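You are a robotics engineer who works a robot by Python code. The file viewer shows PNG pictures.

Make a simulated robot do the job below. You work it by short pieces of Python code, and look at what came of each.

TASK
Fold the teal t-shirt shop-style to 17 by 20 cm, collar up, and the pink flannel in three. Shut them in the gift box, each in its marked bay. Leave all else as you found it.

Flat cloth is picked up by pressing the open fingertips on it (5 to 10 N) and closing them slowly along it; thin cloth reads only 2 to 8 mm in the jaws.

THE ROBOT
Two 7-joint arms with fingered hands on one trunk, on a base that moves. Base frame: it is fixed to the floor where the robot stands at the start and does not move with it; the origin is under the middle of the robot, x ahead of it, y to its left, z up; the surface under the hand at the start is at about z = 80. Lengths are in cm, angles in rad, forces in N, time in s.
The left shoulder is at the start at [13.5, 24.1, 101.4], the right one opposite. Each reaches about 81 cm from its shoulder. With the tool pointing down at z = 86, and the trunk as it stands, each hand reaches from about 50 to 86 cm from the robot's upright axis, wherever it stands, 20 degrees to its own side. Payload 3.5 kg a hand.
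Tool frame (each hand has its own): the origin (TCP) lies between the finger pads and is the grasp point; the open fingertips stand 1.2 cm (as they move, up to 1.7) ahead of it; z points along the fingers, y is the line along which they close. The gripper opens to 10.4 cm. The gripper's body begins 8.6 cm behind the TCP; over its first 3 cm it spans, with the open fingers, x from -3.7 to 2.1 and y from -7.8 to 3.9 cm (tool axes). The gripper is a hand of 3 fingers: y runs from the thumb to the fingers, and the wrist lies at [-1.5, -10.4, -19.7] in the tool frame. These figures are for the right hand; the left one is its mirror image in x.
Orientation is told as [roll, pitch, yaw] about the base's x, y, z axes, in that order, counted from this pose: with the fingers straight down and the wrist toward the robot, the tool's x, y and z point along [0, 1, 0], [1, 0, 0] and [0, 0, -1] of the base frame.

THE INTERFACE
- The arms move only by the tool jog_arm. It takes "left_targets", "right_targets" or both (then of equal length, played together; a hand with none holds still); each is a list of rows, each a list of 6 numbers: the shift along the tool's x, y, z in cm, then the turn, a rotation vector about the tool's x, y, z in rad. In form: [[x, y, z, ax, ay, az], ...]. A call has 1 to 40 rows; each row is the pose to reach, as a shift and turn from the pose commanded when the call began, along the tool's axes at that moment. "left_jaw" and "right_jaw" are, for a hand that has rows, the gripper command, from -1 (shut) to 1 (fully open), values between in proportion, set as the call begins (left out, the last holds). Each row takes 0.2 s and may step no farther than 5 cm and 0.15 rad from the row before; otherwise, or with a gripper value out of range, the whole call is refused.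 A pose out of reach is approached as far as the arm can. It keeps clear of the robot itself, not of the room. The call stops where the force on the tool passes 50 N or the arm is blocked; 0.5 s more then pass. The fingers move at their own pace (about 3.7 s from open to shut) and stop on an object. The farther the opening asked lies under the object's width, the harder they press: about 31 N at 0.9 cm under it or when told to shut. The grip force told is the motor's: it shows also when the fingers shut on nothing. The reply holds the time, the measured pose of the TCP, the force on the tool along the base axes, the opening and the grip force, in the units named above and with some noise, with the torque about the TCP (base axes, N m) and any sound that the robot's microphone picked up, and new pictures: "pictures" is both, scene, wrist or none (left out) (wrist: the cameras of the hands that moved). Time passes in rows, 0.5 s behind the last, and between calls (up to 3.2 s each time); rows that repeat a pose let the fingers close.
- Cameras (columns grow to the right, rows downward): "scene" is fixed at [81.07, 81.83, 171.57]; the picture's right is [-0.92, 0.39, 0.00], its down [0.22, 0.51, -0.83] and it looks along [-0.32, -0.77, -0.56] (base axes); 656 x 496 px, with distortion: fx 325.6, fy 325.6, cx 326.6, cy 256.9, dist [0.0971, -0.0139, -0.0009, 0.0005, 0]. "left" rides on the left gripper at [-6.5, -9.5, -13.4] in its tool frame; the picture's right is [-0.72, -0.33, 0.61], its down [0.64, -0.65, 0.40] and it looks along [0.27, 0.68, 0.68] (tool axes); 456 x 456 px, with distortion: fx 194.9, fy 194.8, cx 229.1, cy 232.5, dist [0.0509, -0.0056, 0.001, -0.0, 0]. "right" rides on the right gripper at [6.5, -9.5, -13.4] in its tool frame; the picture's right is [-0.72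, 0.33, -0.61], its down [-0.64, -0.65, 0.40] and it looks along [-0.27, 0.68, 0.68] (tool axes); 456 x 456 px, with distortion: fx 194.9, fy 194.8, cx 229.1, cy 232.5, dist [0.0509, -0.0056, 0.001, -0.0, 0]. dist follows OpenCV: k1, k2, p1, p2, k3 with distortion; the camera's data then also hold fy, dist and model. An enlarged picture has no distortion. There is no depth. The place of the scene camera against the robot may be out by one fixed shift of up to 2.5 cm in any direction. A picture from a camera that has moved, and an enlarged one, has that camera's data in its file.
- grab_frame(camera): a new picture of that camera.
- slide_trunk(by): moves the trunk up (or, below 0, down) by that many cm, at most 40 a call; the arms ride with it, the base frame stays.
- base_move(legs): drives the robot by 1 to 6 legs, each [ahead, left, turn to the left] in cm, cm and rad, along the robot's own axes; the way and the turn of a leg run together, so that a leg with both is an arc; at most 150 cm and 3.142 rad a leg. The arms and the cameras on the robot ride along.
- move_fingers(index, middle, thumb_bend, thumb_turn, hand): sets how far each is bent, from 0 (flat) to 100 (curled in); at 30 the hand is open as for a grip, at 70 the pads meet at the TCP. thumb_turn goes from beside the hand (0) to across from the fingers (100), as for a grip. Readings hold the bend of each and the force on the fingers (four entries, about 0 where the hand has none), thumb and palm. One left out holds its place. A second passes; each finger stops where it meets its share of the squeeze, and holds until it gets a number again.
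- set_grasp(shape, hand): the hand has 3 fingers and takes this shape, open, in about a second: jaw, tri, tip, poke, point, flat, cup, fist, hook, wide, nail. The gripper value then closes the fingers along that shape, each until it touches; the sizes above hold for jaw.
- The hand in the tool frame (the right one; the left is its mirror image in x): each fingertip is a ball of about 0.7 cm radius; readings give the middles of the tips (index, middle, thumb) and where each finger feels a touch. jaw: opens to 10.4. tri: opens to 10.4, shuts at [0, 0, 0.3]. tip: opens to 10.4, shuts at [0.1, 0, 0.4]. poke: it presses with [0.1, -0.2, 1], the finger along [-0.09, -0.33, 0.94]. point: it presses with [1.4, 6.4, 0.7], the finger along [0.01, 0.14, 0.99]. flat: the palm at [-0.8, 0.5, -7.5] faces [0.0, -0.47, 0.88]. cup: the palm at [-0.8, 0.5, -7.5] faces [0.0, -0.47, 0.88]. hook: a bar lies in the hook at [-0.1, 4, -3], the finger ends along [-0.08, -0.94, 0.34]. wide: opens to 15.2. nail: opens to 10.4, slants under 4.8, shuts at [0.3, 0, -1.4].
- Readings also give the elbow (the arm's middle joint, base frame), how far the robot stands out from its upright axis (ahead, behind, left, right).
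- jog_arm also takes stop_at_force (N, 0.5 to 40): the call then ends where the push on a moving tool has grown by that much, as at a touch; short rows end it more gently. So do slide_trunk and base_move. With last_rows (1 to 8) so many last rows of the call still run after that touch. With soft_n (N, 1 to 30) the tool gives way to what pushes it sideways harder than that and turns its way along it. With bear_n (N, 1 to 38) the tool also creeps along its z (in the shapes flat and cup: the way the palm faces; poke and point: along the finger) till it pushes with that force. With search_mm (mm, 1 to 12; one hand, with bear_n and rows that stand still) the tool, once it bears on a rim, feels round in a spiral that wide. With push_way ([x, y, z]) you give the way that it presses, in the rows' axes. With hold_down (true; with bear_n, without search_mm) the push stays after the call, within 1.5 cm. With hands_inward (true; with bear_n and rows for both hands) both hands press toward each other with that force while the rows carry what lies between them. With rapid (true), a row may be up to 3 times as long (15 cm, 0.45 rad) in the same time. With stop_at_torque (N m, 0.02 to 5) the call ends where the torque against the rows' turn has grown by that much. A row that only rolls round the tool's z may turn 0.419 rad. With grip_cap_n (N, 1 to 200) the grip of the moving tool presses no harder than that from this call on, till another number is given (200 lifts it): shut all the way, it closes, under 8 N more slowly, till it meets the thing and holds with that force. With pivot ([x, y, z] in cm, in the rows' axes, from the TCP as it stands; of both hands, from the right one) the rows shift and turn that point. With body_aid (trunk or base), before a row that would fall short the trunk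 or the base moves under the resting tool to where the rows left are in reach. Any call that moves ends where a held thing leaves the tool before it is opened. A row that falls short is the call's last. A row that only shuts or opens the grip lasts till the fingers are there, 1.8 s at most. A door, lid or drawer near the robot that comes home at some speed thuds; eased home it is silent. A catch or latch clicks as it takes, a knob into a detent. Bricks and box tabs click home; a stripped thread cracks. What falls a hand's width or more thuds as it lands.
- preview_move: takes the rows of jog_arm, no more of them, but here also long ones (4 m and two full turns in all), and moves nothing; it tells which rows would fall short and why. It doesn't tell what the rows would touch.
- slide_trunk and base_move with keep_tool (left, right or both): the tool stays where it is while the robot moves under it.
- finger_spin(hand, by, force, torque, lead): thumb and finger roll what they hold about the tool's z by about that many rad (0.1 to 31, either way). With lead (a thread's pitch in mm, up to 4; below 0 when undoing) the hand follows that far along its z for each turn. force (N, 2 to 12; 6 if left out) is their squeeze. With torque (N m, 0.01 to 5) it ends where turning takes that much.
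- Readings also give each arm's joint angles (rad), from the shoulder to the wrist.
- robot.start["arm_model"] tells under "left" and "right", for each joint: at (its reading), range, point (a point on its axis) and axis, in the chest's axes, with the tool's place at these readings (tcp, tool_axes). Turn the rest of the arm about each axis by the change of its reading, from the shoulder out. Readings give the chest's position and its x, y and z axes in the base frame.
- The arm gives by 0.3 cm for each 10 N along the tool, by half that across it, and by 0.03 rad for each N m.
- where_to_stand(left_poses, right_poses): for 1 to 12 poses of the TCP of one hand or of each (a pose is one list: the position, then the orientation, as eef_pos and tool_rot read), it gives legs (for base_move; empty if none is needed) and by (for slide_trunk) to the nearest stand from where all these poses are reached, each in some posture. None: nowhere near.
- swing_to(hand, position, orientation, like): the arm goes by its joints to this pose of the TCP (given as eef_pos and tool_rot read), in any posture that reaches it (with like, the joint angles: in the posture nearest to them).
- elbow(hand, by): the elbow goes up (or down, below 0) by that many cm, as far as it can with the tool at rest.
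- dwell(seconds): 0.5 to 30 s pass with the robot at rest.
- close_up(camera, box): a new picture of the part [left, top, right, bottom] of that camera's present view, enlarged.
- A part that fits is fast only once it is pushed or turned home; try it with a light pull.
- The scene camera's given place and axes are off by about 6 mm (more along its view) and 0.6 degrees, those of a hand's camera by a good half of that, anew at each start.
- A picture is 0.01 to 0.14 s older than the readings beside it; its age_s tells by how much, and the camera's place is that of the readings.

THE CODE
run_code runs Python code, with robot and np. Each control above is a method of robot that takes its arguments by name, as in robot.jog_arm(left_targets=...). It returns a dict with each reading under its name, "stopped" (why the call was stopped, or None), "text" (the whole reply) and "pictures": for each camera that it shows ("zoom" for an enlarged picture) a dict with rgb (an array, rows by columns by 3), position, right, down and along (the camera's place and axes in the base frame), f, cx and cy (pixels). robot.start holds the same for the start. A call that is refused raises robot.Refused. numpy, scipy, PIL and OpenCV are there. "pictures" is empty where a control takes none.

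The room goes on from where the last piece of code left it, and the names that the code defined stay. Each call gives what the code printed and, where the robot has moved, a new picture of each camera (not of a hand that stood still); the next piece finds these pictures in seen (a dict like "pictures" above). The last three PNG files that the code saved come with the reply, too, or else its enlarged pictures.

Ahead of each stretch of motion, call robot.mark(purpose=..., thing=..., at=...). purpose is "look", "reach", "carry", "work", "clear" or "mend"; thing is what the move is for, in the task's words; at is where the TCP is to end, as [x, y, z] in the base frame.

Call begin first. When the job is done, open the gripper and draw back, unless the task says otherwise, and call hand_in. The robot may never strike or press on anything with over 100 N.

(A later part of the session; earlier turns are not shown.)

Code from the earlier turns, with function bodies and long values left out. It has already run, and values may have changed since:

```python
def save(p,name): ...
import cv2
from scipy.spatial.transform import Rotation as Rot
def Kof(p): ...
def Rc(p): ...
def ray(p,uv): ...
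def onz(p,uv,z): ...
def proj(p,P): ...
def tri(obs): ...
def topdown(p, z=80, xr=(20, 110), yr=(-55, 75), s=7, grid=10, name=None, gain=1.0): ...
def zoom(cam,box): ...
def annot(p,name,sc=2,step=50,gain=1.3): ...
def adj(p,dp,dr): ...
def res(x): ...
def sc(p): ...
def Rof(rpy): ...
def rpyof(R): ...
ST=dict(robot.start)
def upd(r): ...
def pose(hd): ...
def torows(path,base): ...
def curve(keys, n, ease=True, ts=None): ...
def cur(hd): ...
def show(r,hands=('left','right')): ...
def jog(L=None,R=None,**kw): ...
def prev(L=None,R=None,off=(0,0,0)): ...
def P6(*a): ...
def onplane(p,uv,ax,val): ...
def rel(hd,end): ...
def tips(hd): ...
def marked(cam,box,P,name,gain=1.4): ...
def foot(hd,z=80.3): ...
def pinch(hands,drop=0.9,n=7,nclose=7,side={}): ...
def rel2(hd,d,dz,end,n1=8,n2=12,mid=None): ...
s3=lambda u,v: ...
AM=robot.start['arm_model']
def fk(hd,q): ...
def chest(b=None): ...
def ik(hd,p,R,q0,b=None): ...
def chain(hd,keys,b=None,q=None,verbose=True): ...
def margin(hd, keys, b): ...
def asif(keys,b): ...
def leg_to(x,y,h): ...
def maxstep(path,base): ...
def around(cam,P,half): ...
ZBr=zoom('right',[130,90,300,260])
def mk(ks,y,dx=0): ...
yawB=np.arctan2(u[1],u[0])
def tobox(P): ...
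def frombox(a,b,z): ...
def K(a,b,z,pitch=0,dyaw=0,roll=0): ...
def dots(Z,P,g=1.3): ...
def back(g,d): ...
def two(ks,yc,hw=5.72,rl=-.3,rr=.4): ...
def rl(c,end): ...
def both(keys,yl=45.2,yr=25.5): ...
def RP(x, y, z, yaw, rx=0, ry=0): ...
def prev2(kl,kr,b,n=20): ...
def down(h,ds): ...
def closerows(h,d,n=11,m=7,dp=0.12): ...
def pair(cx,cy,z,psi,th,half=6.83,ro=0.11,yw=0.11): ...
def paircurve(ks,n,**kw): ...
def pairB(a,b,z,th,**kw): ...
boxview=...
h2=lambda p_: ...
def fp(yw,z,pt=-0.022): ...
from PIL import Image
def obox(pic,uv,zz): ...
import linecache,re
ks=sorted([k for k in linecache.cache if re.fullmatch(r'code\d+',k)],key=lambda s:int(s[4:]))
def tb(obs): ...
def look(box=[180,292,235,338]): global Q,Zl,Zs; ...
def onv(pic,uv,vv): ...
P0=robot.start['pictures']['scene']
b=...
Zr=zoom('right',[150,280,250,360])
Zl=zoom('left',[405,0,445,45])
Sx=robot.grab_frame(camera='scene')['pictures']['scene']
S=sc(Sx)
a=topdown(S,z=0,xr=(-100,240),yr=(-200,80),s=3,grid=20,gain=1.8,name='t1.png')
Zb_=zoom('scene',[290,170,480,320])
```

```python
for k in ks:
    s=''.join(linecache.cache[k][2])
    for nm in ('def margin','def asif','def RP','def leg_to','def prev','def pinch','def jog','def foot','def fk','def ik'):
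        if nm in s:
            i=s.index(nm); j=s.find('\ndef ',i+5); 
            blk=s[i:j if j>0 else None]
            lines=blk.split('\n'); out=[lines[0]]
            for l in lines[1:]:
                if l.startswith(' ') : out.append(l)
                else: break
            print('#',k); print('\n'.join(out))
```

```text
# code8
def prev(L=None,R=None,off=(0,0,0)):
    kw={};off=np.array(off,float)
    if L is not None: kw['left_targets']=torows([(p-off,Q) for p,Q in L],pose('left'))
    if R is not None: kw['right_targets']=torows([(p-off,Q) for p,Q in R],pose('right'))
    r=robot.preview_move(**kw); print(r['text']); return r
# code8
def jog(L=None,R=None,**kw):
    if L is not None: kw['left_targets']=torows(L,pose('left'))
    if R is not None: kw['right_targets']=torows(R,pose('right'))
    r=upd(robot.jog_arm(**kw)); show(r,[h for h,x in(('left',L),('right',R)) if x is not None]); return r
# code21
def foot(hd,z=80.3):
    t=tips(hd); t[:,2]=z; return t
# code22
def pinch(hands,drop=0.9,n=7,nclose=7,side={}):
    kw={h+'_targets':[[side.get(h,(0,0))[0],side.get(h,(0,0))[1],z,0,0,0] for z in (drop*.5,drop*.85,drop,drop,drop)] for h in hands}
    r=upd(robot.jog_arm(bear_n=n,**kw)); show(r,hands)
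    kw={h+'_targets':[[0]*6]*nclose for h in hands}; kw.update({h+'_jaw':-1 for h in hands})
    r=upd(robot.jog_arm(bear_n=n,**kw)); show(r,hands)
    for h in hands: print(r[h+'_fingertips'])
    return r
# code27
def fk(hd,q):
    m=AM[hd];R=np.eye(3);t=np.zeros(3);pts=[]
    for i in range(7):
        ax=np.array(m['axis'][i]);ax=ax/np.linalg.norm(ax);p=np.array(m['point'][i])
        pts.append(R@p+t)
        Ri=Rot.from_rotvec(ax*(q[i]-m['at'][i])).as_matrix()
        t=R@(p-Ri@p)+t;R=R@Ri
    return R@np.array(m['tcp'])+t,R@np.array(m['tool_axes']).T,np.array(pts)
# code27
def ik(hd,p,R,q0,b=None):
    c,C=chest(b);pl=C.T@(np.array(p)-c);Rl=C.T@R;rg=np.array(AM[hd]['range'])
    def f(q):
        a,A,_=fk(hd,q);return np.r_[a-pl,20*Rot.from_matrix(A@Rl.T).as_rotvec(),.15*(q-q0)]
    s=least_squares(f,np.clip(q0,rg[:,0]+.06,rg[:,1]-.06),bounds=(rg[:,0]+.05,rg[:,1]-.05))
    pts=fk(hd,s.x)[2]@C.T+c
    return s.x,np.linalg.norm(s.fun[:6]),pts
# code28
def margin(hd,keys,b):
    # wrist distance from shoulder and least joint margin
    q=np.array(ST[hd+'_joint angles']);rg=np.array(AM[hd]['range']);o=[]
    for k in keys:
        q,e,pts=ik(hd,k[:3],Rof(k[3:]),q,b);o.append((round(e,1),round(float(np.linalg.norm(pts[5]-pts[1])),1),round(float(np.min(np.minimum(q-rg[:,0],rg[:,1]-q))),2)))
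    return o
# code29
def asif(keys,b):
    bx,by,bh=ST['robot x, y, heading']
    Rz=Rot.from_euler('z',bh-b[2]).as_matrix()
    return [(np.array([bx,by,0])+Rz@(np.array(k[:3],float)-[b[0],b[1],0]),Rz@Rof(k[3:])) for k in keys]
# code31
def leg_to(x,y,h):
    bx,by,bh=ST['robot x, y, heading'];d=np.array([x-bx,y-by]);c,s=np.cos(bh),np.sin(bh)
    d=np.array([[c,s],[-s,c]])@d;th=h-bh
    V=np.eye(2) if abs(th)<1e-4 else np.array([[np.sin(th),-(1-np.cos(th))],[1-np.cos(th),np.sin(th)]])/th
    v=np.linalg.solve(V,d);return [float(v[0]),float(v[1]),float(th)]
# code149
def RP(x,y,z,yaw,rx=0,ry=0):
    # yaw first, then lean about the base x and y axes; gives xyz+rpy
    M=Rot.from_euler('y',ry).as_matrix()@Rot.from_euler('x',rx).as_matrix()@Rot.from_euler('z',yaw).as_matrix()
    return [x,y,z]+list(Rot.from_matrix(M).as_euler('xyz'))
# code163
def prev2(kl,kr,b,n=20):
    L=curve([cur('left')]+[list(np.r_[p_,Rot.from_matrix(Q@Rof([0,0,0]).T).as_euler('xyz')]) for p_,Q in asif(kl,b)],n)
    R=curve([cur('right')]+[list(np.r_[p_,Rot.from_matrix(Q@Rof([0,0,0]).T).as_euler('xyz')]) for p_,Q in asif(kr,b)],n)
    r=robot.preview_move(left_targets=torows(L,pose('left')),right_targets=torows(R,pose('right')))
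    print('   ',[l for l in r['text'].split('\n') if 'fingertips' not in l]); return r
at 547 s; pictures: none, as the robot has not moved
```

```python
def KB(a,b,z,dyaw=0,lean=0,side=0):
    M=Rot.from_euler('z',yawB).as_matrix()@Rot.from_euler('y',-lean).as_matrix()@Rot.from_euler('x',side).as_matrix()@Rot.from_euler('z',dyaw).as_matrix()
    return list(frombox(a,b,z))+list(Rot.from_matrix(M).as_euler('xyz'))
path=[(30,104),(34,100),(25,93),(33,87),(26,83)]
print(np.array(AM['right']['range']).round(2).tolist())
for b in [(16,-5,0),(16,-12,0),(16,-12,0.15),(16,-18,0.15),(16,-18,0.3)]:
    print(b)
    for dy,ln in [(-1.57,0),(-1.3,0),(-1.3,0.2)]:
        print('  L',dy,ln,margin('left',[KB(3,vv,zz,dy,ln) for vv,zz in path],b))
    for dy,ln in [(1.57,0.35),(1.57,0.55),(1.25,0.4),(1.0,0.4)]:
        print('  R',dy,ln,margin('right',[KB(23.5,vv,zz,dy,ln) for vv,zz in path],b))
```

```text
[[-1.15, 2.97], [-0.4, 2.57], [-2.57, 2.57], [0.03, 2.51], [-2.86, 2.86], [-2.01, 2.01], [-3.0, 3.0]]
(16, -5, 0)
  L -1.57 0 [(np.float64(2.3), 58.2, 0.05), (np.float64(3.4), 57.9, 0.05), (np.float64(0.0), 55.3, 0.34), (np.float64(1.3), 57.8, 0.05), (np.float64(0.0), 54.8, 0.34)]
  L -1.3 0 [(np.float64(1.1), 58.1, 0.05), (np.float64(2.3), 57.7, 0.05), (np.float64(0.0), 53.2, 0.41), (np.float64(0.2), 57.5, 0.05), (np.float64(0.0), 52.7, 0.4)]
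  L -1.3 0.2 [(np.float64(0.0), 56.9, 0.12), (np.float64(0.9), 57.2, 0.05), (np.float64(0.0), 50.2, 0.46), (np.float64(0.0), 55.1, 0.15), (np.float64(0.0), 49.8, 0.43)]
  R 1.57 0.35 [(np.float64(8.2), 58.3, 0.16), (np.float64(8.0), 58.3, 0.16), (np.float64(6.0), 58.3, 0.16), (np.float64(6.5), 58.3, 0.16), (np.float64(5.6), 58.3, 0.16)]
  R 1.57 0.55 [(np.float64(5.6), 58.3, 0.16), (np.float64(5.5), 58.3, 0.16), (np.float64(3.5), 58.3, 0.16), (np.float64(4.1), 58.3, 0.16), (np.float64(3.2), 58.3, 0.16)]
  R 1.25 0.4 [(np.float64(5.3), 58.3, 0.16), (np.float64(5.2), 58.3, 0.16), (np.float64(3.2), 58.3, 0.16), (np.float64(3.8), 58.3, 0.16), (np.float64(2.9), 58.3, 0.16)]
  R 1.0 0.4 [(np.float64(3.6), 58.3, 0.16), (np.float64(3.5), 58.3, 0.16), (np.float64(1.5), 58.3, 0.16), (np.float64(2.2), 58.3, 0.16), (np.float64(1.3), 58.3, 0.16)]
(16, -12, 0)
  L -1.57 0 [(np.float64(0.2), 58.3, 0.11), (np.float64(0.9), 58.3, 0.05), (np.float64(0.0), 52.6, 0.58), (np.float64(0.0), 56.3, 0.28), (np.float64(0.0), 51.9, 0.58)]
  L -1.3 0 [(np.float64(0.0), 56.5, 0.29), (np.float64(0.0), 57.5, 0.15), (np.float64(0.0), 50.3, 0.61), (np.float64(0.0), 54.1, 0.35), (np.float64(0.0), 49.6, 0.62)]
  L -1.3 0.2 [(np.float64(0.0), 53.5, 0.4), (np.float64(0.0), 54.6, 0.29), (np.float64(0.0), 47.0, 0.67), (np.float64(0.0), 51.2, 0.42), (np.float64(0.0), 46.4, 0.67)]
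  R 1.57 0.35 [(np.float64(8.5), 58.3, 0.16), (np.float64(8.1), 58.3, 0.16), (np.float64(6.7), 58.3, 0.16), (np.float64(6.6), 58.3, 0.16), (np.float64(6.2), 58.3, 0.16)]
  R 1.57 0.55 [(np.float64(5.9), 58.3, 0.16), (np.float64(5.5), 58.3, 0.16), (np.float64(4.2), 58.3, 0.16), (np.float64(4.2), 58.3, 0.16), (np.float64(3.8), 58.3, 0.16)]
  R 1.25 0.4 [(np.float64(5.7), 58.3, 0.16), (np.float64(5.3), 58.3, 0.16), (np.float64(3.9), 58.3, 0.16), (np.float64(4.0), 58.3, 0.16), (np.float64(3.6), 58.3, 0.16)]
  R 1.0 0.4 [(np.float64(4.0), 58.3, 0.16), (np.float64(3.6), 58.3, 0.16), (np.float64(2.3), 58.3, 0.16), (np.float64(2.3), 58.3, 0.16), (np.float64(2.0), 58.3, 0.16)]
(16, -12, 0.15)
  L -1.57 0 [(np.float64(2.9), 58.1, 0.05), (np.float64(3.9), 57.6, 0.05), (np.float64(0.0), 56.6, 0.23), (np.float64(2.0), 57.5, 0.05), (np.float64(0.0), 56.1, 0.24)]
  L -1.3 0 [(np.float64(1.6), 57.9, 0.05), (np.float64(2.7), 57.4, 0.05), (np.float64(0.0), 54.3, 0.33), (np.float64(0.8), 57.1, 0.05), (np.float64(0.0), 53.7, 0.33)]
  L -1.3 0.2 [(np.float64(0.0), 57.3, 0.06), (np.float64(1.2), 56.8, 0.05), (np.float64(0.0), 51.1, 0.41), (np.float64(0.0), 55.3, 0.11), (np.float64(0.0), 50.5, 0.38)]
  R 1.57 0.35 [(np.float64(6.1), 58.3, 0.16), (np.float64(5.7), 58.3, 0.16), (np.float64(4.1), 58.3, 0.16), (np.float64(4.2), 58.3, 0.16), (np.float64(3.6), 58.3, 0.16)]
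  R 1.57 0.55 [(np.float64(3.5), 58.3, 0.16), (np.float64(3.2), 58.3, 0.16), (np.float64(1.5), 58.3, 0.16), (np.float64(1.7), 58.3, 0.16), (np.float64(1.1), 58.3, 0.16)]
  R 1.25 0.4 [(np.float64(3.3), 58.3, 0.16), (np.float64(2.9), 58.3, 0.16), (np.float64(1.3), 58.3, 0.16), (np.float64(1.5), 58.3, 0.16), (np.float64(0.9), 58.3, 0.16)]
  R 1.0 0.4 [(np.float64(1.6), 58.3, 0.17), (np.float64(1.2), 58.3, 0.16), (np.float64(0.0), 57.7, 0.44), (np.float64(0.0), 58.0, 0.37), (np.float64(0.0), 57.2, 0.55)]
(16, -18, 0.15)
  L -1.57 0 [(np.float64(1.4), 58.3, 0.05), (np.float64(2.0), 58.2, 0.05), (np.float64(0.0), 54.9, 0.43), (np.float64(0.0), 57.9, 0.08), (np.float64(0.0), 54.2, 0.44)]
  L -1.3 0 [(np.float64(0.0), 58.1, 0.09), (np.float64(0.5), 58.0, 0.05), (np.float64(0.0), 52.4, 0.52), (np.float64(0.0), 55.6, 0.24), (np.float64(0.0), 51.7, 0.51)]
  L -1.3 0.2 [(np.float64(0.0), 54.9, 0.3), (np.float64(0.0), 55.7, 0.19), (np.float64(0.0), 48.9, 0.58), (np.float64(0.0), 52.4, 0.33), (np.float64(0.0), 48.3, 0.58)]
  R 1.57 0.35 [(np.float64(6.7), 58.3, 0.16), (np.float64(6.0), 58.3, 0.16), (np.float64(5.0), 58.3, 0.16), (np.float64(4.6), 58.3, 0.16), (np.float64(4.5), 58.3, 0.16)]
  R 1.57 0.55 [(np.float64(4.1), 58.3, 0.16), (np.float64(3.5), 58.3, 0.16), (np.float64(2.4), 58.3, 0.16), (np.float64(2.1), 58.3, 0.16), (np.float64(2.0), 58.3, 0.16)]
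  R 1.25 0.4 [(np.float64(3.8), 58.3, 0.16), (np.float64(3.2), 58.3, 0.16), (np.float64(2.2), 58.3, 0.16), (np.float64(1.8), 58.3, 0.16), (np.float64(1.8), 58.3, 0.16)]
  R 1.0 0.4 [(np.float64(2.1), 58.3, 0.17), (np.float64(1.5), 58.3, 0.16), (np.float64(0.6), 58.3, 0.16), (np.float64(0.2), 58.3, 0.16), (np.float64(0.1), 58.3, 0.16)]
(16, -18, 0.3)
  L -1.57 0 [(np.float64(4.3), 57.8, 0.05), (np.float64(5.3), 57.2, 0.05), (np.float64(0.6), 58.0, 0.05), (np.float64(3.5), 56.9, 0.05), (np.float64(0.3), 57.8, 0.05)]
  L -1.3 0 [(np.float64(2.9), 57.6, 0.05), (np.float64(4.0), 56.9, 0.05), (np.float64(0.0), 56.5, 0.18), (np.float64(2.2), 56.6, 0.05), (np.float64(0.0), 55.8, 0.19)]
  L -1.3 0.2 [(np.float64(1.0), 57.2, 0.05), (np.float64(2.3), 56.3, 0.05), (np.float64(0.0), 53.0, 0.31), (np.float64(0.5), 55.8, 0.05), (np.float64(0.0), 52.4, 0.3)]
  R 1.57 0.35 [(np.float64(4.5), 58.3, 0.16), (np.float64(3.9), 58.3, 0.16), (np.float64(2.5), 58.3, 0.16), (np.float64(2.3), 58.3, 0.16), (np.float64(2.0), 58.3, 0.16)]
  R 1.57 0.55 [(np.float64(1.8), 58.3, 0.17), (np.float64(1.3), 58.3, 0.16), (np.float64(0.0), 58.2, 0.25), (np.float64(0.0), 58.0, 0.37), (np.float64(0.0), 57.5, 0.5)]
  R 1.25 0.4 [(np.float64(1.6), 58.3, 0.17), (np.float64(1.0), 58.3, 0.16), (np.float64(0.0), 57.8, 0.41), (np.float64(0.0), 57.6, 0.47), (np.float64(0.0), 57.1, 0.56)]
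  R 1.0 0.4 [(np.float64(0.0), 58.0, 0.35), (np.float64(0.0), 57.2, 0.54), (np.float64(0.0), 55.4, 0.79), (np.float64(0.0), 55.2, 0.82), (np.float64(0.0), 54.8, 0.83)]
at 547 s; pictures: none, as the robot has not moved
```

```python
Zt=zoom('scene',[320,230,470,450]); Image.fromarray(np.clip(Zt['rgb']*1.9,0,255).astype(np.uint8)).resize((int(Zt['rgb'].shape[1]*1.5),int(Zt['rgb'].shape[0]*1.5)),Image.BICUBIC).save('z0.png')
Image.fromarray(np.clip(P0['rgb'][180:496,300:560]*1.9,0,255).astype(np.uint8)).resize((780,948),Image.BICUBIC).save('z1.png')
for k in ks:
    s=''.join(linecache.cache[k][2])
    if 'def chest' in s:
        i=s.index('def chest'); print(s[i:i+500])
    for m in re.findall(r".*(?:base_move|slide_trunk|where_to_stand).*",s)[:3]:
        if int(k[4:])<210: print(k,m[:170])
```

```text
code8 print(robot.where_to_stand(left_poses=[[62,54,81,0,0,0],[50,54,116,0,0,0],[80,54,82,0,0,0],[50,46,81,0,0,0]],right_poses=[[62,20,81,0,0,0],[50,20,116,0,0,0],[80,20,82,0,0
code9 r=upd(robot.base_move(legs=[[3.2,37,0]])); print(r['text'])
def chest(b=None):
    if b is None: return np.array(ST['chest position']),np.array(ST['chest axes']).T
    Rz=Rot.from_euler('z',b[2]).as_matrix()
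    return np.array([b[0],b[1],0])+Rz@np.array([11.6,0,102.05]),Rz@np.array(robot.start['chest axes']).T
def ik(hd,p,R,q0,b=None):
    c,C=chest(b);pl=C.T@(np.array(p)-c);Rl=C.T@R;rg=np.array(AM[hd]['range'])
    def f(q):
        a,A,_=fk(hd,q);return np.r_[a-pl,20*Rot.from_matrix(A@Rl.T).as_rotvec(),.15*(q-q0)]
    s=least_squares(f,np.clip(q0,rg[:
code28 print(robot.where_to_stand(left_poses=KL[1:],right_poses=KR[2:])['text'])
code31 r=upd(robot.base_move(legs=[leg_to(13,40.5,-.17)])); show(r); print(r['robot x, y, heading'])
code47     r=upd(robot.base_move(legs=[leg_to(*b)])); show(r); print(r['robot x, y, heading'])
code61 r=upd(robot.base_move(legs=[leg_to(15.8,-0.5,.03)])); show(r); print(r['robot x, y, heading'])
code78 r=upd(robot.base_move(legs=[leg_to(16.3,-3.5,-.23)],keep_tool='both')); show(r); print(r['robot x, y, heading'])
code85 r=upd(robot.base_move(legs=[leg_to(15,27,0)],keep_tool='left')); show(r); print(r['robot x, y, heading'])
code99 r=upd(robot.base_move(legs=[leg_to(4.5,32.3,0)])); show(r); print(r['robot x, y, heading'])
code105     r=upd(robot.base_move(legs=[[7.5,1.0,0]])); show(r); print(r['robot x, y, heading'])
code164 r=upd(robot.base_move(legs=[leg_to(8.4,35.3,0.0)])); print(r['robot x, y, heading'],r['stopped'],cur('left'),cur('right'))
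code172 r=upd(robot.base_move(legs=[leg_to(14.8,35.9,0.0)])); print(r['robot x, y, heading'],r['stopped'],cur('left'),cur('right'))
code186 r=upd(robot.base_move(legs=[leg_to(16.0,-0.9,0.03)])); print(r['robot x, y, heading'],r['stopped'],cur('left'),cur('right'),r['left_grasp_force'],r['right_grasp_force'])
at 547 s; pictures: z0.png, z1.png
```

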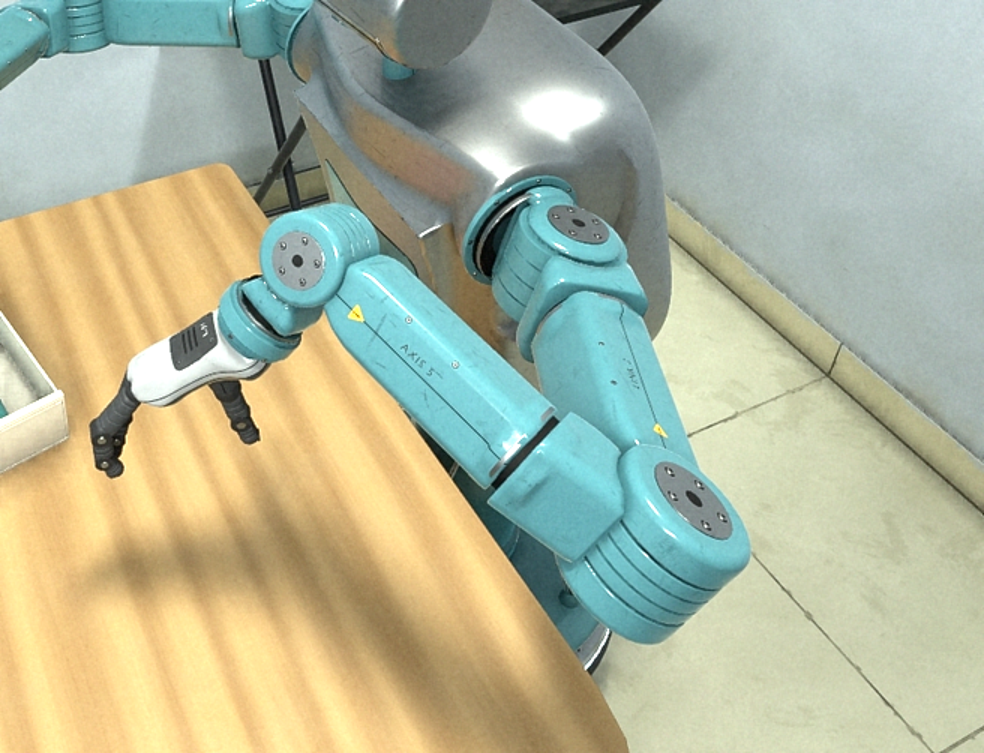

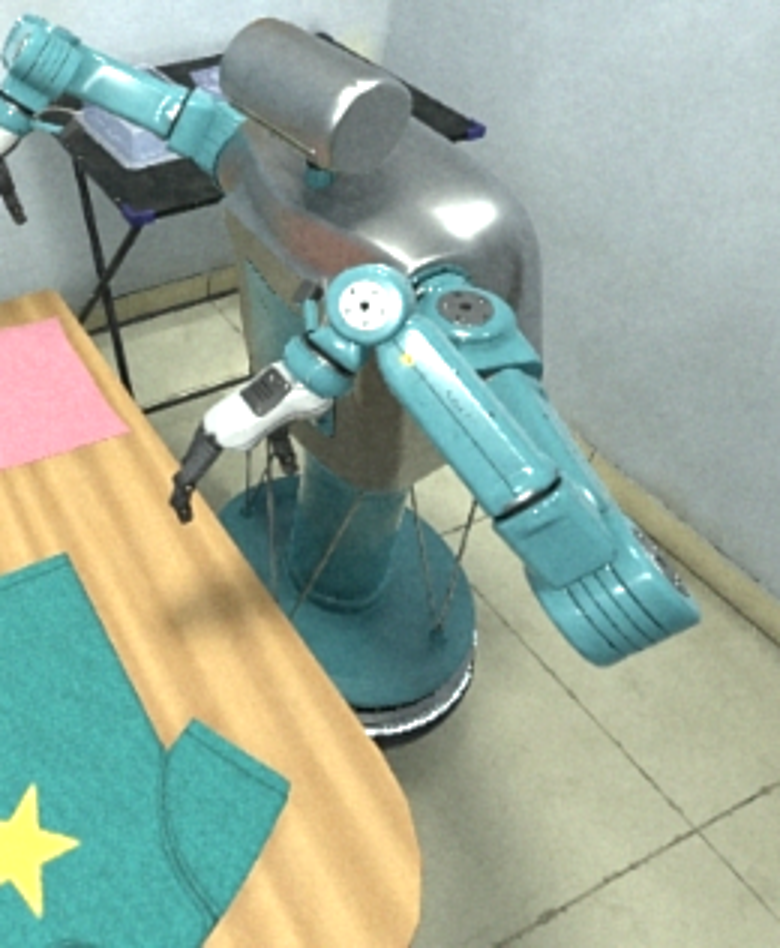

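```python
St=sc(Zt)
def ray_y(pic,uv,yy):
    p1=np.array(onz(pic,[uv],80.0)).reshape(-1)[:3]; p2=np.array(onz(pic,[uv],100.0)).reshape(-1)[:3]
    t=(yy-p1[1])/(p2[1]-p1[1]); return p1+t*(p2-p1)
for w in (10,12,13,14,16):
    print(w,ray_y(St,(298/1.5,92/1.5),0.5-w).round(1),ray_y(St,(420/1.5,236/1.5),0.5+w).round(1))
for ex in (0,3,6,10,15):
    k=KB(23.5+ex,28,90,1.57,0.4)
    R=curve([cur('right'),KB(10,28,95,0.5,0.2),k],20)
    r=robot.preview_move(right_targets=torows(R,pose('right'))); print(ex,[l for l in r['text'].split('\n') if 'fingertips' not in l])
    print('   ',robot.where_to_stand(right_poses=[[float(x) for x in k]])['text'])
```

```text
10 [ 38.3  -9.5 101.8] [34.  10.5 96. ]
12 [ 37.3 -11.5 100.3] [35.3 12.5 98. ]
13 [ 36.9 -12.5  99.6] [36.  13.5 99. ]
14 [ 36.4 -13.5  98.8] [ 36.6  14.5 100.1]
16 [ 35.5 -15.5  97.4] [ 37.9  16.5 102.1]
0 ['right hand would fall short: row 16, 17, 18, 19, 20 (row 16: the arm is stretched; short by 1.5 cm and 0.087 rad; no clear posture reaches the last pose from here; it does with the base 20.0 cm ahead and 0.0 to the left; with body_aid the robot looks for a place from which the rows are in reach)']
    legs: [[30.0, -52.5, 0.0], [0.0, 0.0, 0.524]]
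by: 0.0
3 ['right hand would fall short: row 15, 16, 17, 18, 19, 20 (row 15: the arm is stretched; short by 1.5 cm and 0.087 rad; no clear posture reaches the last pose from here; it does with the base 20.0 cm ahead and 0.0 to the left; with body_aid the robot looks for a place from which the rows are in reach)']
    legs: [[37.5, -52.5, 0.0], [0.0, 0.0, 0.524]]
by: 0.0
6 ['right hand would fall short: row 14, 15, 16, 17, 18, 19, 20 (row 14: the arm is stretched; short by 0.9 cm and 0.035 rad; no clear posture reaches the last pose from here; it does with the base 20.0 cm ahead and 0.0 to the left; with body_aid the robot looks for a place from which the rows are in reach)']
    legs: [[37.5, -52.5, 0.0], [0.0, 0.0, 0.524]]
by: 0.0
10 ['right hand would fall short: row 13, 14, 15, 16, 17, 18, 19, 20 (row 13: the arm is stretched; short by 0.4 cm and 0.017 rad; no clear posture reaches the last pose from here; it does with the base 30.0 cm ahead and 0.0 to the left; with body_aid the robot looks for a place from which the rows are in reach)']
    legs: [[45.0, -52.5, 0.0], [0.0, 0.0, 0.524]]
by: 0.0
15 ['right hand would fall short: row 13, 14, 15, 16, 17, 18, 19, 20 (row 13: the arm is stretched; short by 2.3 cm and 0.087 rad; no clear posture reaches the last pose from here; it does with the base 30.0 cm ahead and 0.0 to the left; with body_aid the robot looks for a place from which the rows are in reach)']
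    legs: [[52.5, -52.5, 0.0], [0.0, 0.0, 0.524]]
by: 0.0
at 547 s; pictures: scene
```

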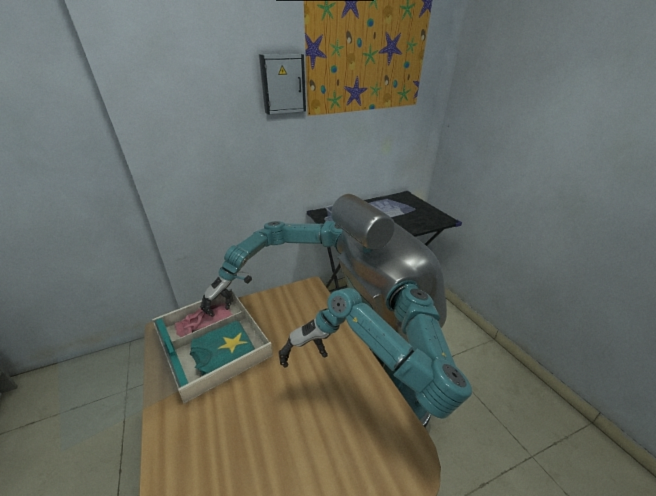

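```python
def mg(hd,keys,b):
    o=margin(hd,keys,b); return (float(max(x[0] for x in o)),float(max(x[1] for x in o)),float(min(x[2] for x in o)))
path=[(28,103),(32,98),(24.5,93),(32,87),(26,83)]
for b in [(16.5,-12,0.1),(16.5,-14,0.15),(16.5,-14,0.22),(16.5,-18,0.2),(16.5,-18,0.28),(16.5,-22,0.3)]:
    print(b)
    print('  L',[(dy,ln,mg('left',[KB(3,vv,zz,dy,ln) for vv,zz in path],b)) for dy,ln in [(-1.4,0.2),(-1.4,0.4),(-1.1,0.3)]])
    print('  R',[(dy,ln,mg('right',[KB(23.3,vv,zz,dy,ln) for vv,zz in path],b)) for dy,ln in [(1.57,0.75),(1.3,0.65),(1.1,0.55),(0.9,0.45)]])
```

```text
(16.5, -12, 0.1)
  L [(-1.4, 0.2, (0.0, 55.6, 0.18)), (-1.4, 0.4, (0.0, 52.6, 0.27)), (-1.1, 0.3, (0.0, 52.2, 0.27))]
  R [(1.57, 0.75, (1.0, 58.3, 0.16)), (1.3, 0.65, (0.5, 58.3, 0.18)), (1.1, 0.55, (0.3, 58.3, 0.18)), (0.9, 0.45, (0.3, 58.3, 0.19))]
(16.5, -14, 0.15)
  L [(-1.4, 0.2, (0.0, 56.0, 0.14)), (-1.4, 0.4, (0.0, 52.9, 0.24)), (-1.1, 0.3, (0.0, 52.5, 0.25))]
  R [(1.57, 0.75, (0.4, 58.3, 0.18)), (1.3, 0.65, (0.0, 58.0, 0.36)), (1.1, 0.55, (0.0, 57.8, 0.41)), (0.9, 0.45, (0.0, 57.8, 0.43))]
(16.5, -14, 0.22)
  L [(-1.4, 0.2, (0.7, 57.1, 0.05)), (-1.4, 0.4, (0.0, 54.8, 0.1)), (-1.1, 0.3, (0.0, 54.3, 0.11))]
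  R [(1.57, 0.75, (0.0, 57.3, 0.54)), (1.3, 0.65, (0.0, 56.5, 0.66)), (1.1, 0.55, (0.0, 56.3, 0.69)), (0.9, 0.45, (0.0, 56.2, 0.7))]
(16.5, -18, 0.2)
  L [(-1.4, 0.2, (0.0, 55.6, 0.18)), (-1.4, 0.4, (0.0, 52.4, 0.28)), (-1.1, 0.3, (0.0, 51.9, 0.29))]
  R [(1.57, 0.75, (0.1, 58.2, 0.24)), (1.3, 0.65, (0.0, 57.5, 0.48)), (1.1, 0.55, (0.0, 57.4, 0.51)), (0.9, 0.45, (0.0, 57.4, 0.52))]
(16.5, -18, 0.28)
  L [(-1.4, 0.2, (0.6, 57.2, 0.05)), (-1.4, 0.4, (0.0, 54.5, 0.13)), (-1.1, 0.3, (0.0, 53.9, 0.14))]
  R [(1.57, 0.75, (0.0, 56.6, 0.65)), (1.3, 0.65, (0.0, 55.8, 0.75)), (1.1, 0.55, (0.0, 55.6, 0.77)), (0.9, 0.45, (0.0, 55.6, 0.78))]
(16.5, -22, 0.3)
  L [(-1.4, 0.2, (0.0, 56.8, 0.07)), (-1.4, 0.4, (0.0, 53.5, 0.22)), (-1.1, 0.3, (0.0, 52.8, 0.23))]
  R [(1.57, 0.75, (0.0, 56.9, 0.59)), (1.3, 0.65, (0.0, 56.2, 0.71)), (1.1, 0.55, (0.0, 56.0, 0.72)), (0.9, 0.45, (0.0, 56.1, 0.72))]
at 547 s; pictures: none, as the robot has not moved
```

```python
Zr=zoom('right',[205,165,275,235]); Image.fromarray(np.clip(Zr['rgb']*1.7,0,255).astype(np.uint8)).resize((912,912),Image.BICUBIC).save('z1.png')
boxview(Zr,81.5,'t1.png',1.7,(13,27),(20,36),40)
Zs=zoom('scene',[172,310,202,340]); Image.fromarray(np.clip(Zs['rgb']*1.5,0,255).astype(np.uint8)).save('z0.png')
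print(tobox(Zr['position']))
```

```text
[-1.958 21.856 96.46 ]
at 547 s; pictures: z1.png, t1.png, z0.png
```

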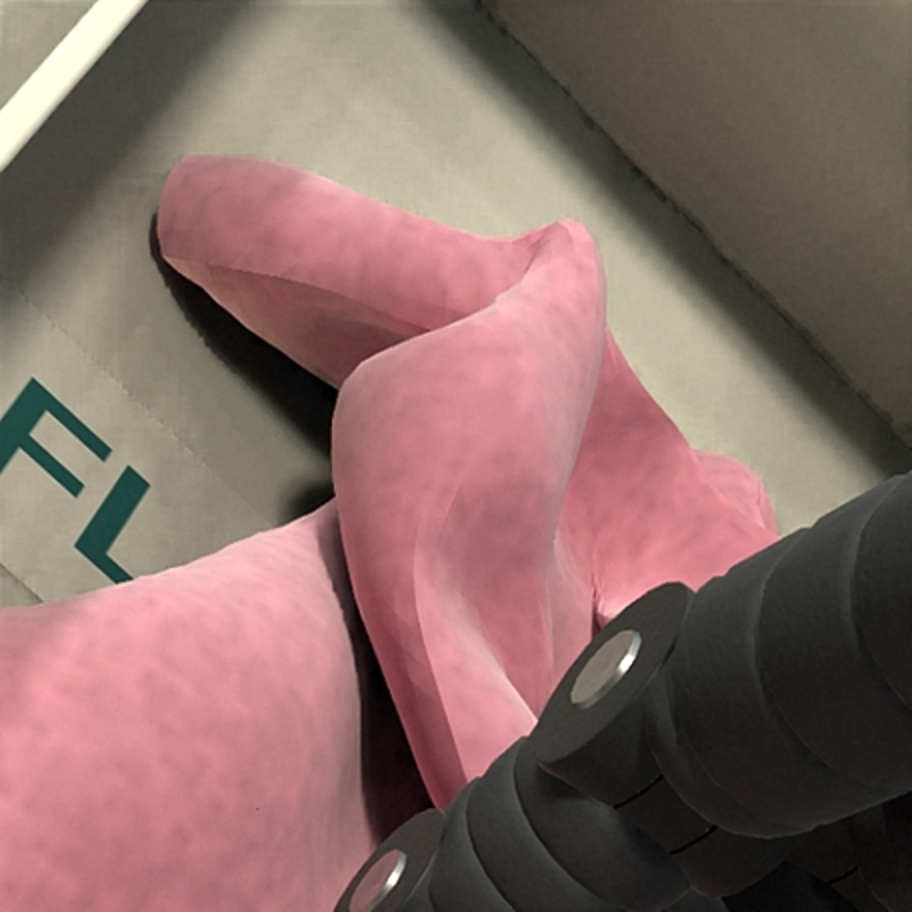

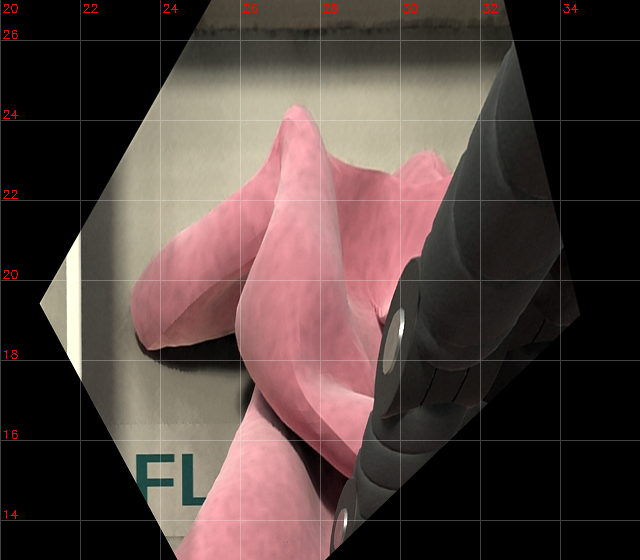

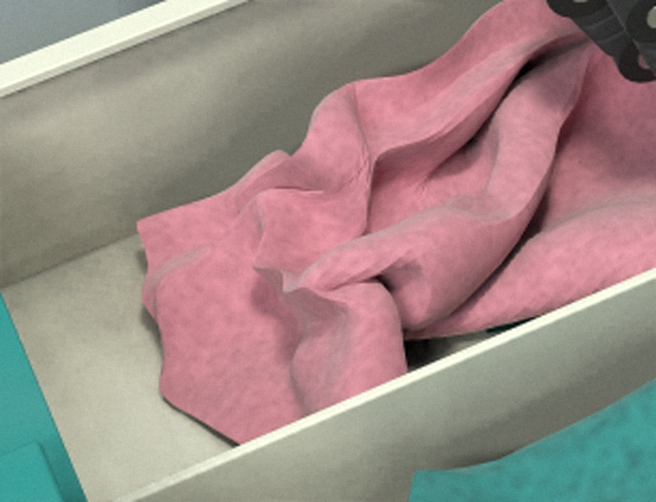

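```python
robot.mark(purpose='mend',thing='pink flannel',at=[float(x) for x in frombox(20.2,25.2,81.9)])
R=curve([cur('right'),K(8.5,28.2,85.5,-0.02,0),K(14,26.6,87.3,-0.08,0),K(19.3,25.3,86.0,-0.12,0),K(20.1,25.2,83.6,-0.12,0)],12)
p=prev(R=R)
if 'every row' in p['text']:
    r=jog(R=R,right_jaw=-0.42); print([np.round(tobox(t),1) for t in tips('right')])
    Z=around('right',frombox(20,25.2,81.5),80)
    im=np.clip(Z['rgb']*1.6,0,255).astype(np.uint8).copy()
    for a_,b_ in proj(Z,foot('right',80.5)): cv2.circle(im,(int(a_),int(b_)),3,(255,0,0),-1)
    Image.fromarray(im).resize((800,800),Image.BICUBIC).save('z1.png')
    Zs=zoom('scene',[168,305,208,345]); Image.fromarray(np.clip(Zs['rgb']*1.5,0,255).astype(np.uint8)).save('z0.png')
```

```text
every row is in reach
right fingertips at the last pose, as now bent (base frame): [[97.9, -11.3, 83.5], [98.3, -13.0, 83.5], [92.5, -13.1, 82.9]]
t 549.4 stopped None
  right [ 95.29 -12.48  83.59] [ 0.    -0.115  0.216] F [0.6 0.  0.1] w 3.15 g 0.0 ff [0.1, 0.0, 0.0, 0.0, 0.0, 0.0]
[array([22.4, 24.6, 83.4]), array([22.3, 26.2, 83.5]), array([17.8, 25.1, 83. ])]
at 549 s; pictures: scene, right, z1.png, z0.png
```

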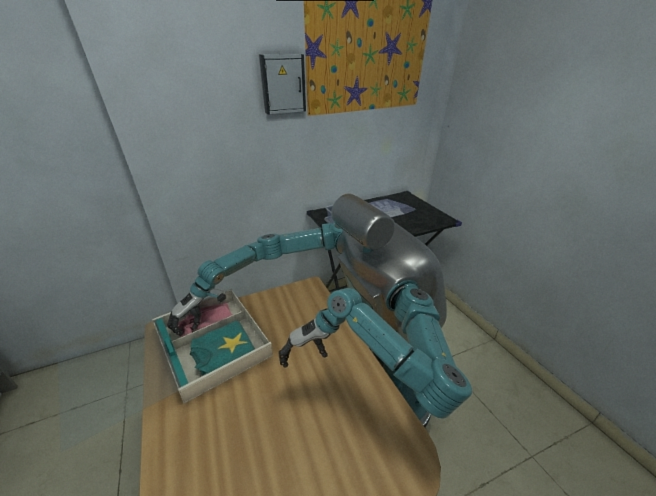

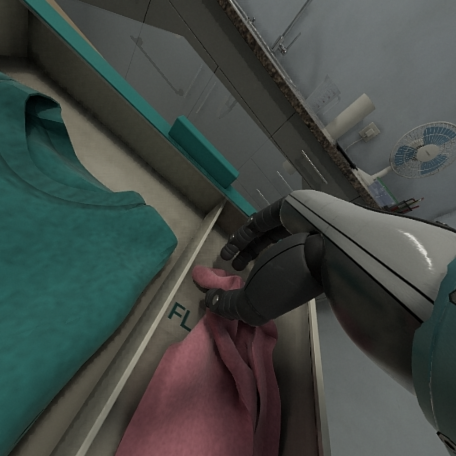

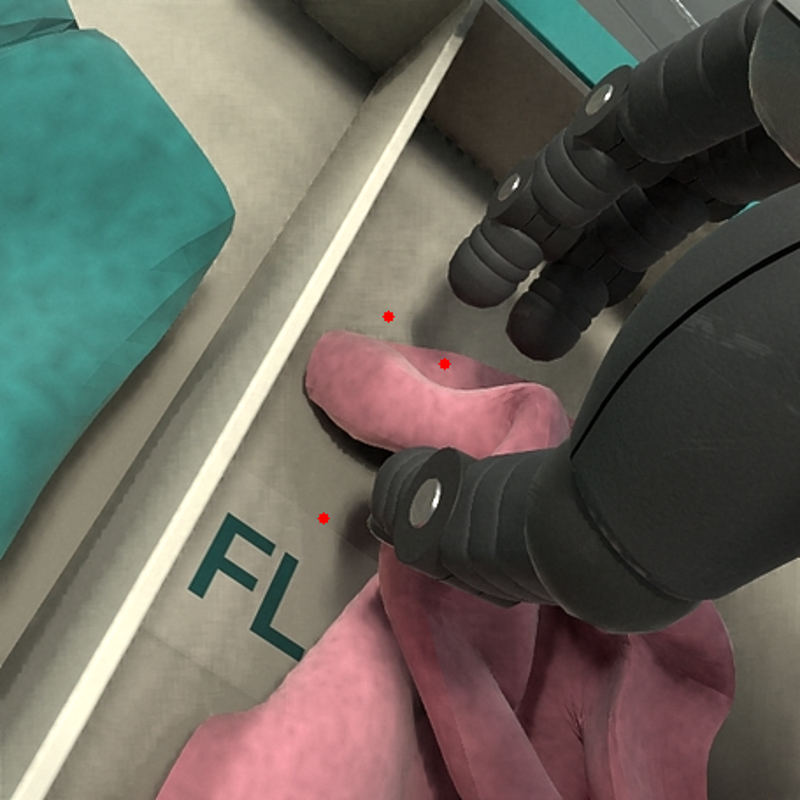

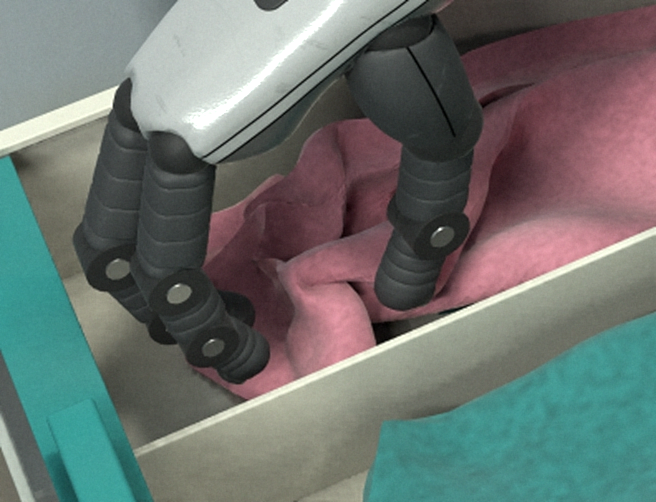

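```python
r=jog(R=curve([cur('right'),K(20.3,25.05,81.9,-0.1,0)],4))
if abs(r['right_ft_force'][2])<6:
    c=cur('right')
    r=jog(R=curve([c,K(20.4,25.05,81.75,-0.07,0)],6,ease=False),right_jaw=-1); print(r['right_fingertips'])
    robot.mark(purpose='mend',thing='pink flannel',at=[float(x) for x in frombox(12,27,103)])
    R=curve([cur('right'),K(19.8,25.8,86,-0.07,0),K(17,27,94,-0.1,0),K(12,27,103,-0.15,0)],14)
    r=jog(R=R)
    Zs=zoom('scene',[170,235,280,345]); Image.fromarray(np.clip(Zs['rgb']*1.5,0,255).astype(np.uint8)).save('z0.png')
    Q=robot.grab_frame(camera='left')['pictures']['left']; Image.fromarray(Q['rgb']).save('z2.png')
```

```text
t 550.4 stopped None
  right [ 95.49 -12.4   81.93] [ 0.    -0.103  0.208] F [-0.2  0.2  1.1] w 3.15 g 0.1 ff [0.0, 0.0, 0.1, 0.0, 0.6, 0.0]
t 552.0 stopped None
  right [ 95.55 -12.35  81.91] [ 0.    -0.068  0.209] F [1.3 0.3 3.1] w 0.0 g 10.2 ff [0.1, 0.0, 0.1, 0.0, 0.1, 0.1]
[[0.64, 0.5, 0.46], [-1.09, 0.24, 0.49], [0.01, -1.15, 0.41]]
t 555.5 stopped None
  right [ 87.71 -16.1  102.78] [ 0.003 -0.15   0.208] F [ 0.6  0.3 -0.5] w 0.0 g 30.9 ff [0.1, 0.0, 0.0, 0.0, 0.0, 0.1]
at 556 s; pictures: scene, right, z0.png, z2.png
```

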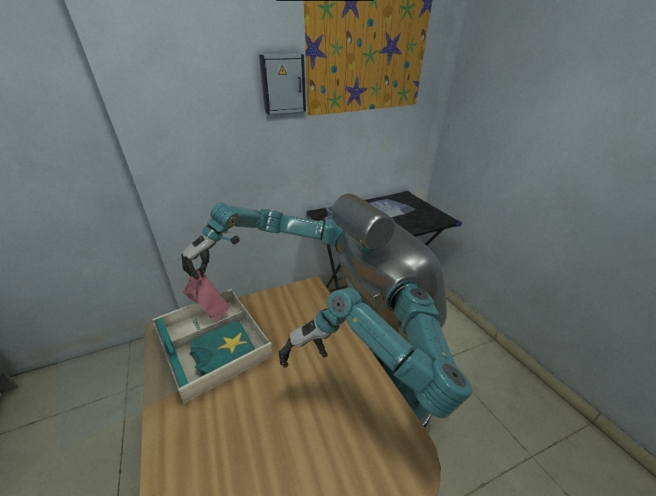

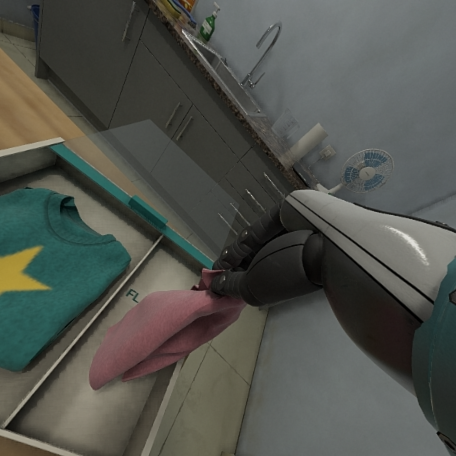

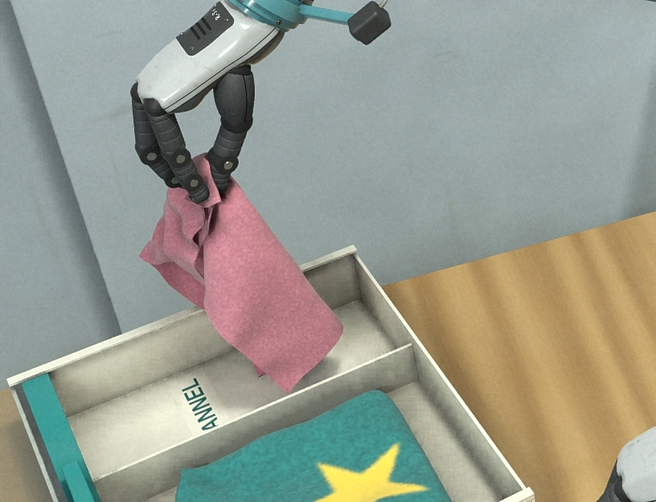

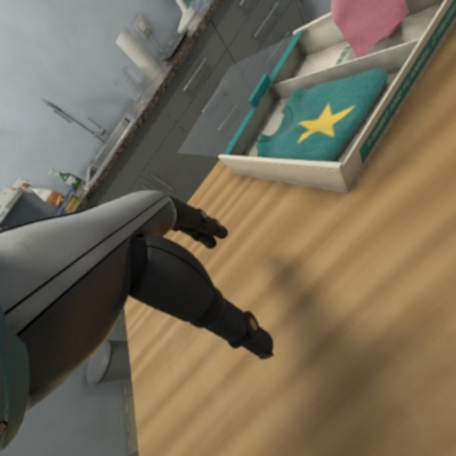

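```python
Zs=zoom('scene',[176,262,240,326]); Image.fromarray(np.clip(Zs['rgb']*1.5,0,255).astype(np.uint8)).resize((984,753),Image.BICUBIC).save('z0.png')
Zr=zoom('right',[75,240,255,410]); Image.fromarray(np.clip(Zr['rgb']*1.8,0,255).astype(np.uint8)).resize((900,900),Image.BICUBIC).save('z1.png')
Zl=zoom('left',[320,0,420,70]); Image.fromarray(np.clip(Zl['rgb']*1.3,0,255).astype(np.uint8)).save('z2.png')
```

```text
at 556 s; pictures: z0.png, z1.png, z2.png
```

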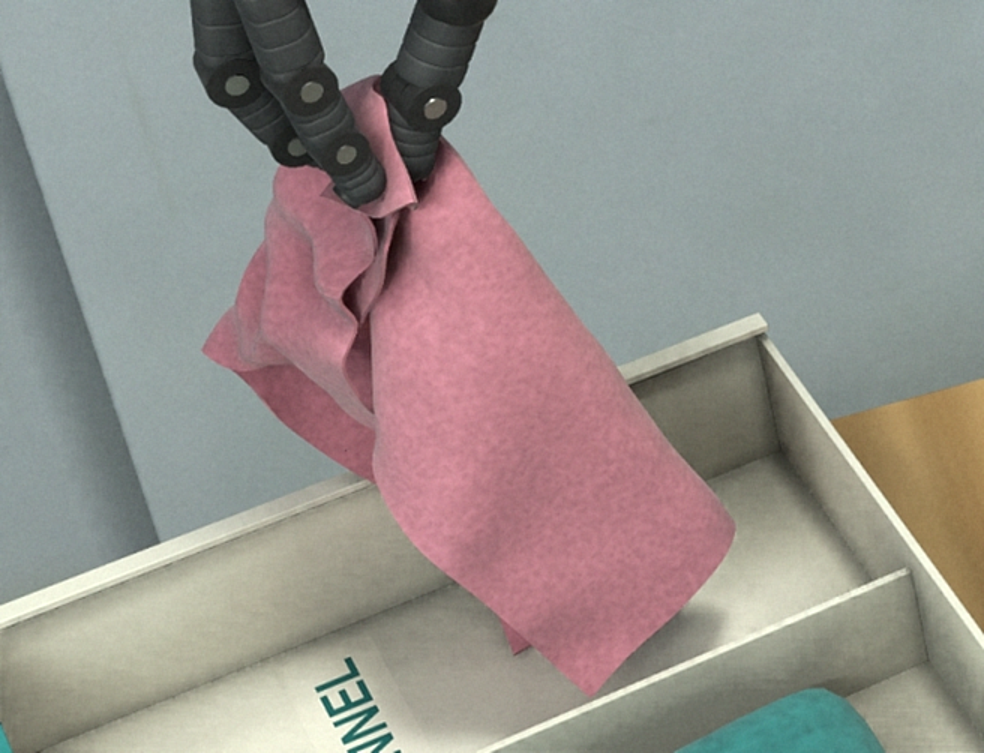

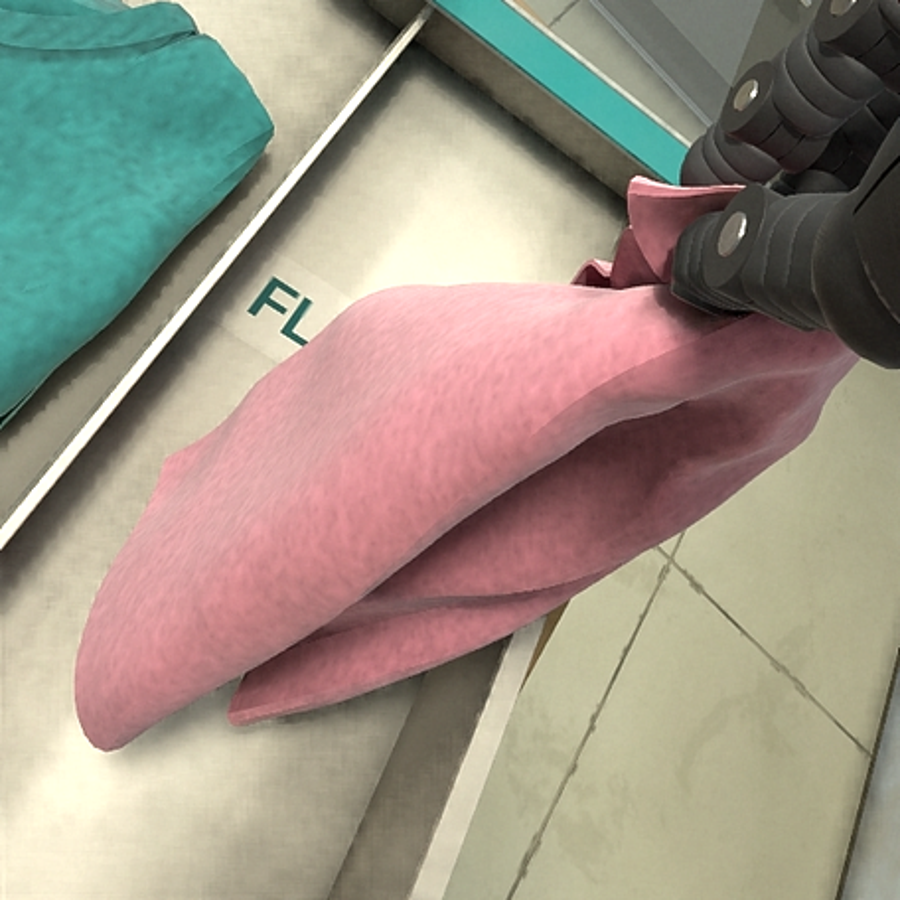

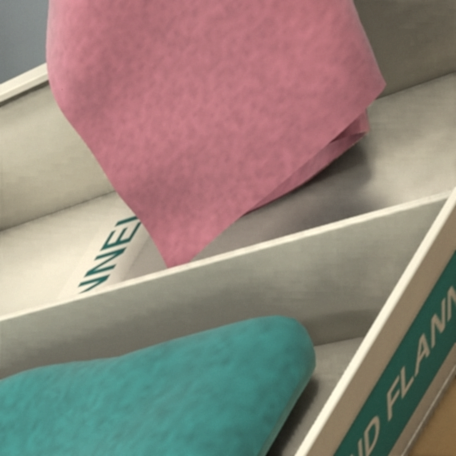

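```python
keys=[cur('right'),K(9,27,109,-0.25,0),[78,-15,113.5,0,-0.4,0.25],[69,-9,113.5,0,-0.5,0.3],[66,-6,112,0,-0.55,0.35]]
R=curve(keys,18)
p=prev(R=R)
if 'every row' in p['text']:
    robot.mark(purpose='mend',thing='pink flannel',at=[66,-6,112])
    r=jog(R=R)
    Zs=zoom('scene',[215,215,325,325]); Image.fromarray(np.clip(Zs['rgb']*1.5,0,255).astype(np.uint8)).resize((984,753),Image.BICUBIC).save('z0.png')
    Q=robot.grab_frame(camera='left')['pictures']['left']; Image.fromarray(Q['rgb']).save('z2.png')
```

```text
every row is in reach
right fingertips at the last pose, as now bent (base frame): [[66.3, -5.2, 111.8], [67.0, -6.8, 111.7], [65.4, -6.2, 111.1]]
t 560.3 stopped None
  right [ 65.96  -5.93 111.86] [ 0.    -0.546  0.354] F [-0.3 -0.2 -0.4] w 0.0 g 31.2 ff [0.0, 0.0, 0.1, 0.0, 0.0, 0.0]
at 561 s; pictures: scene, right, z0.png, z2.png
```

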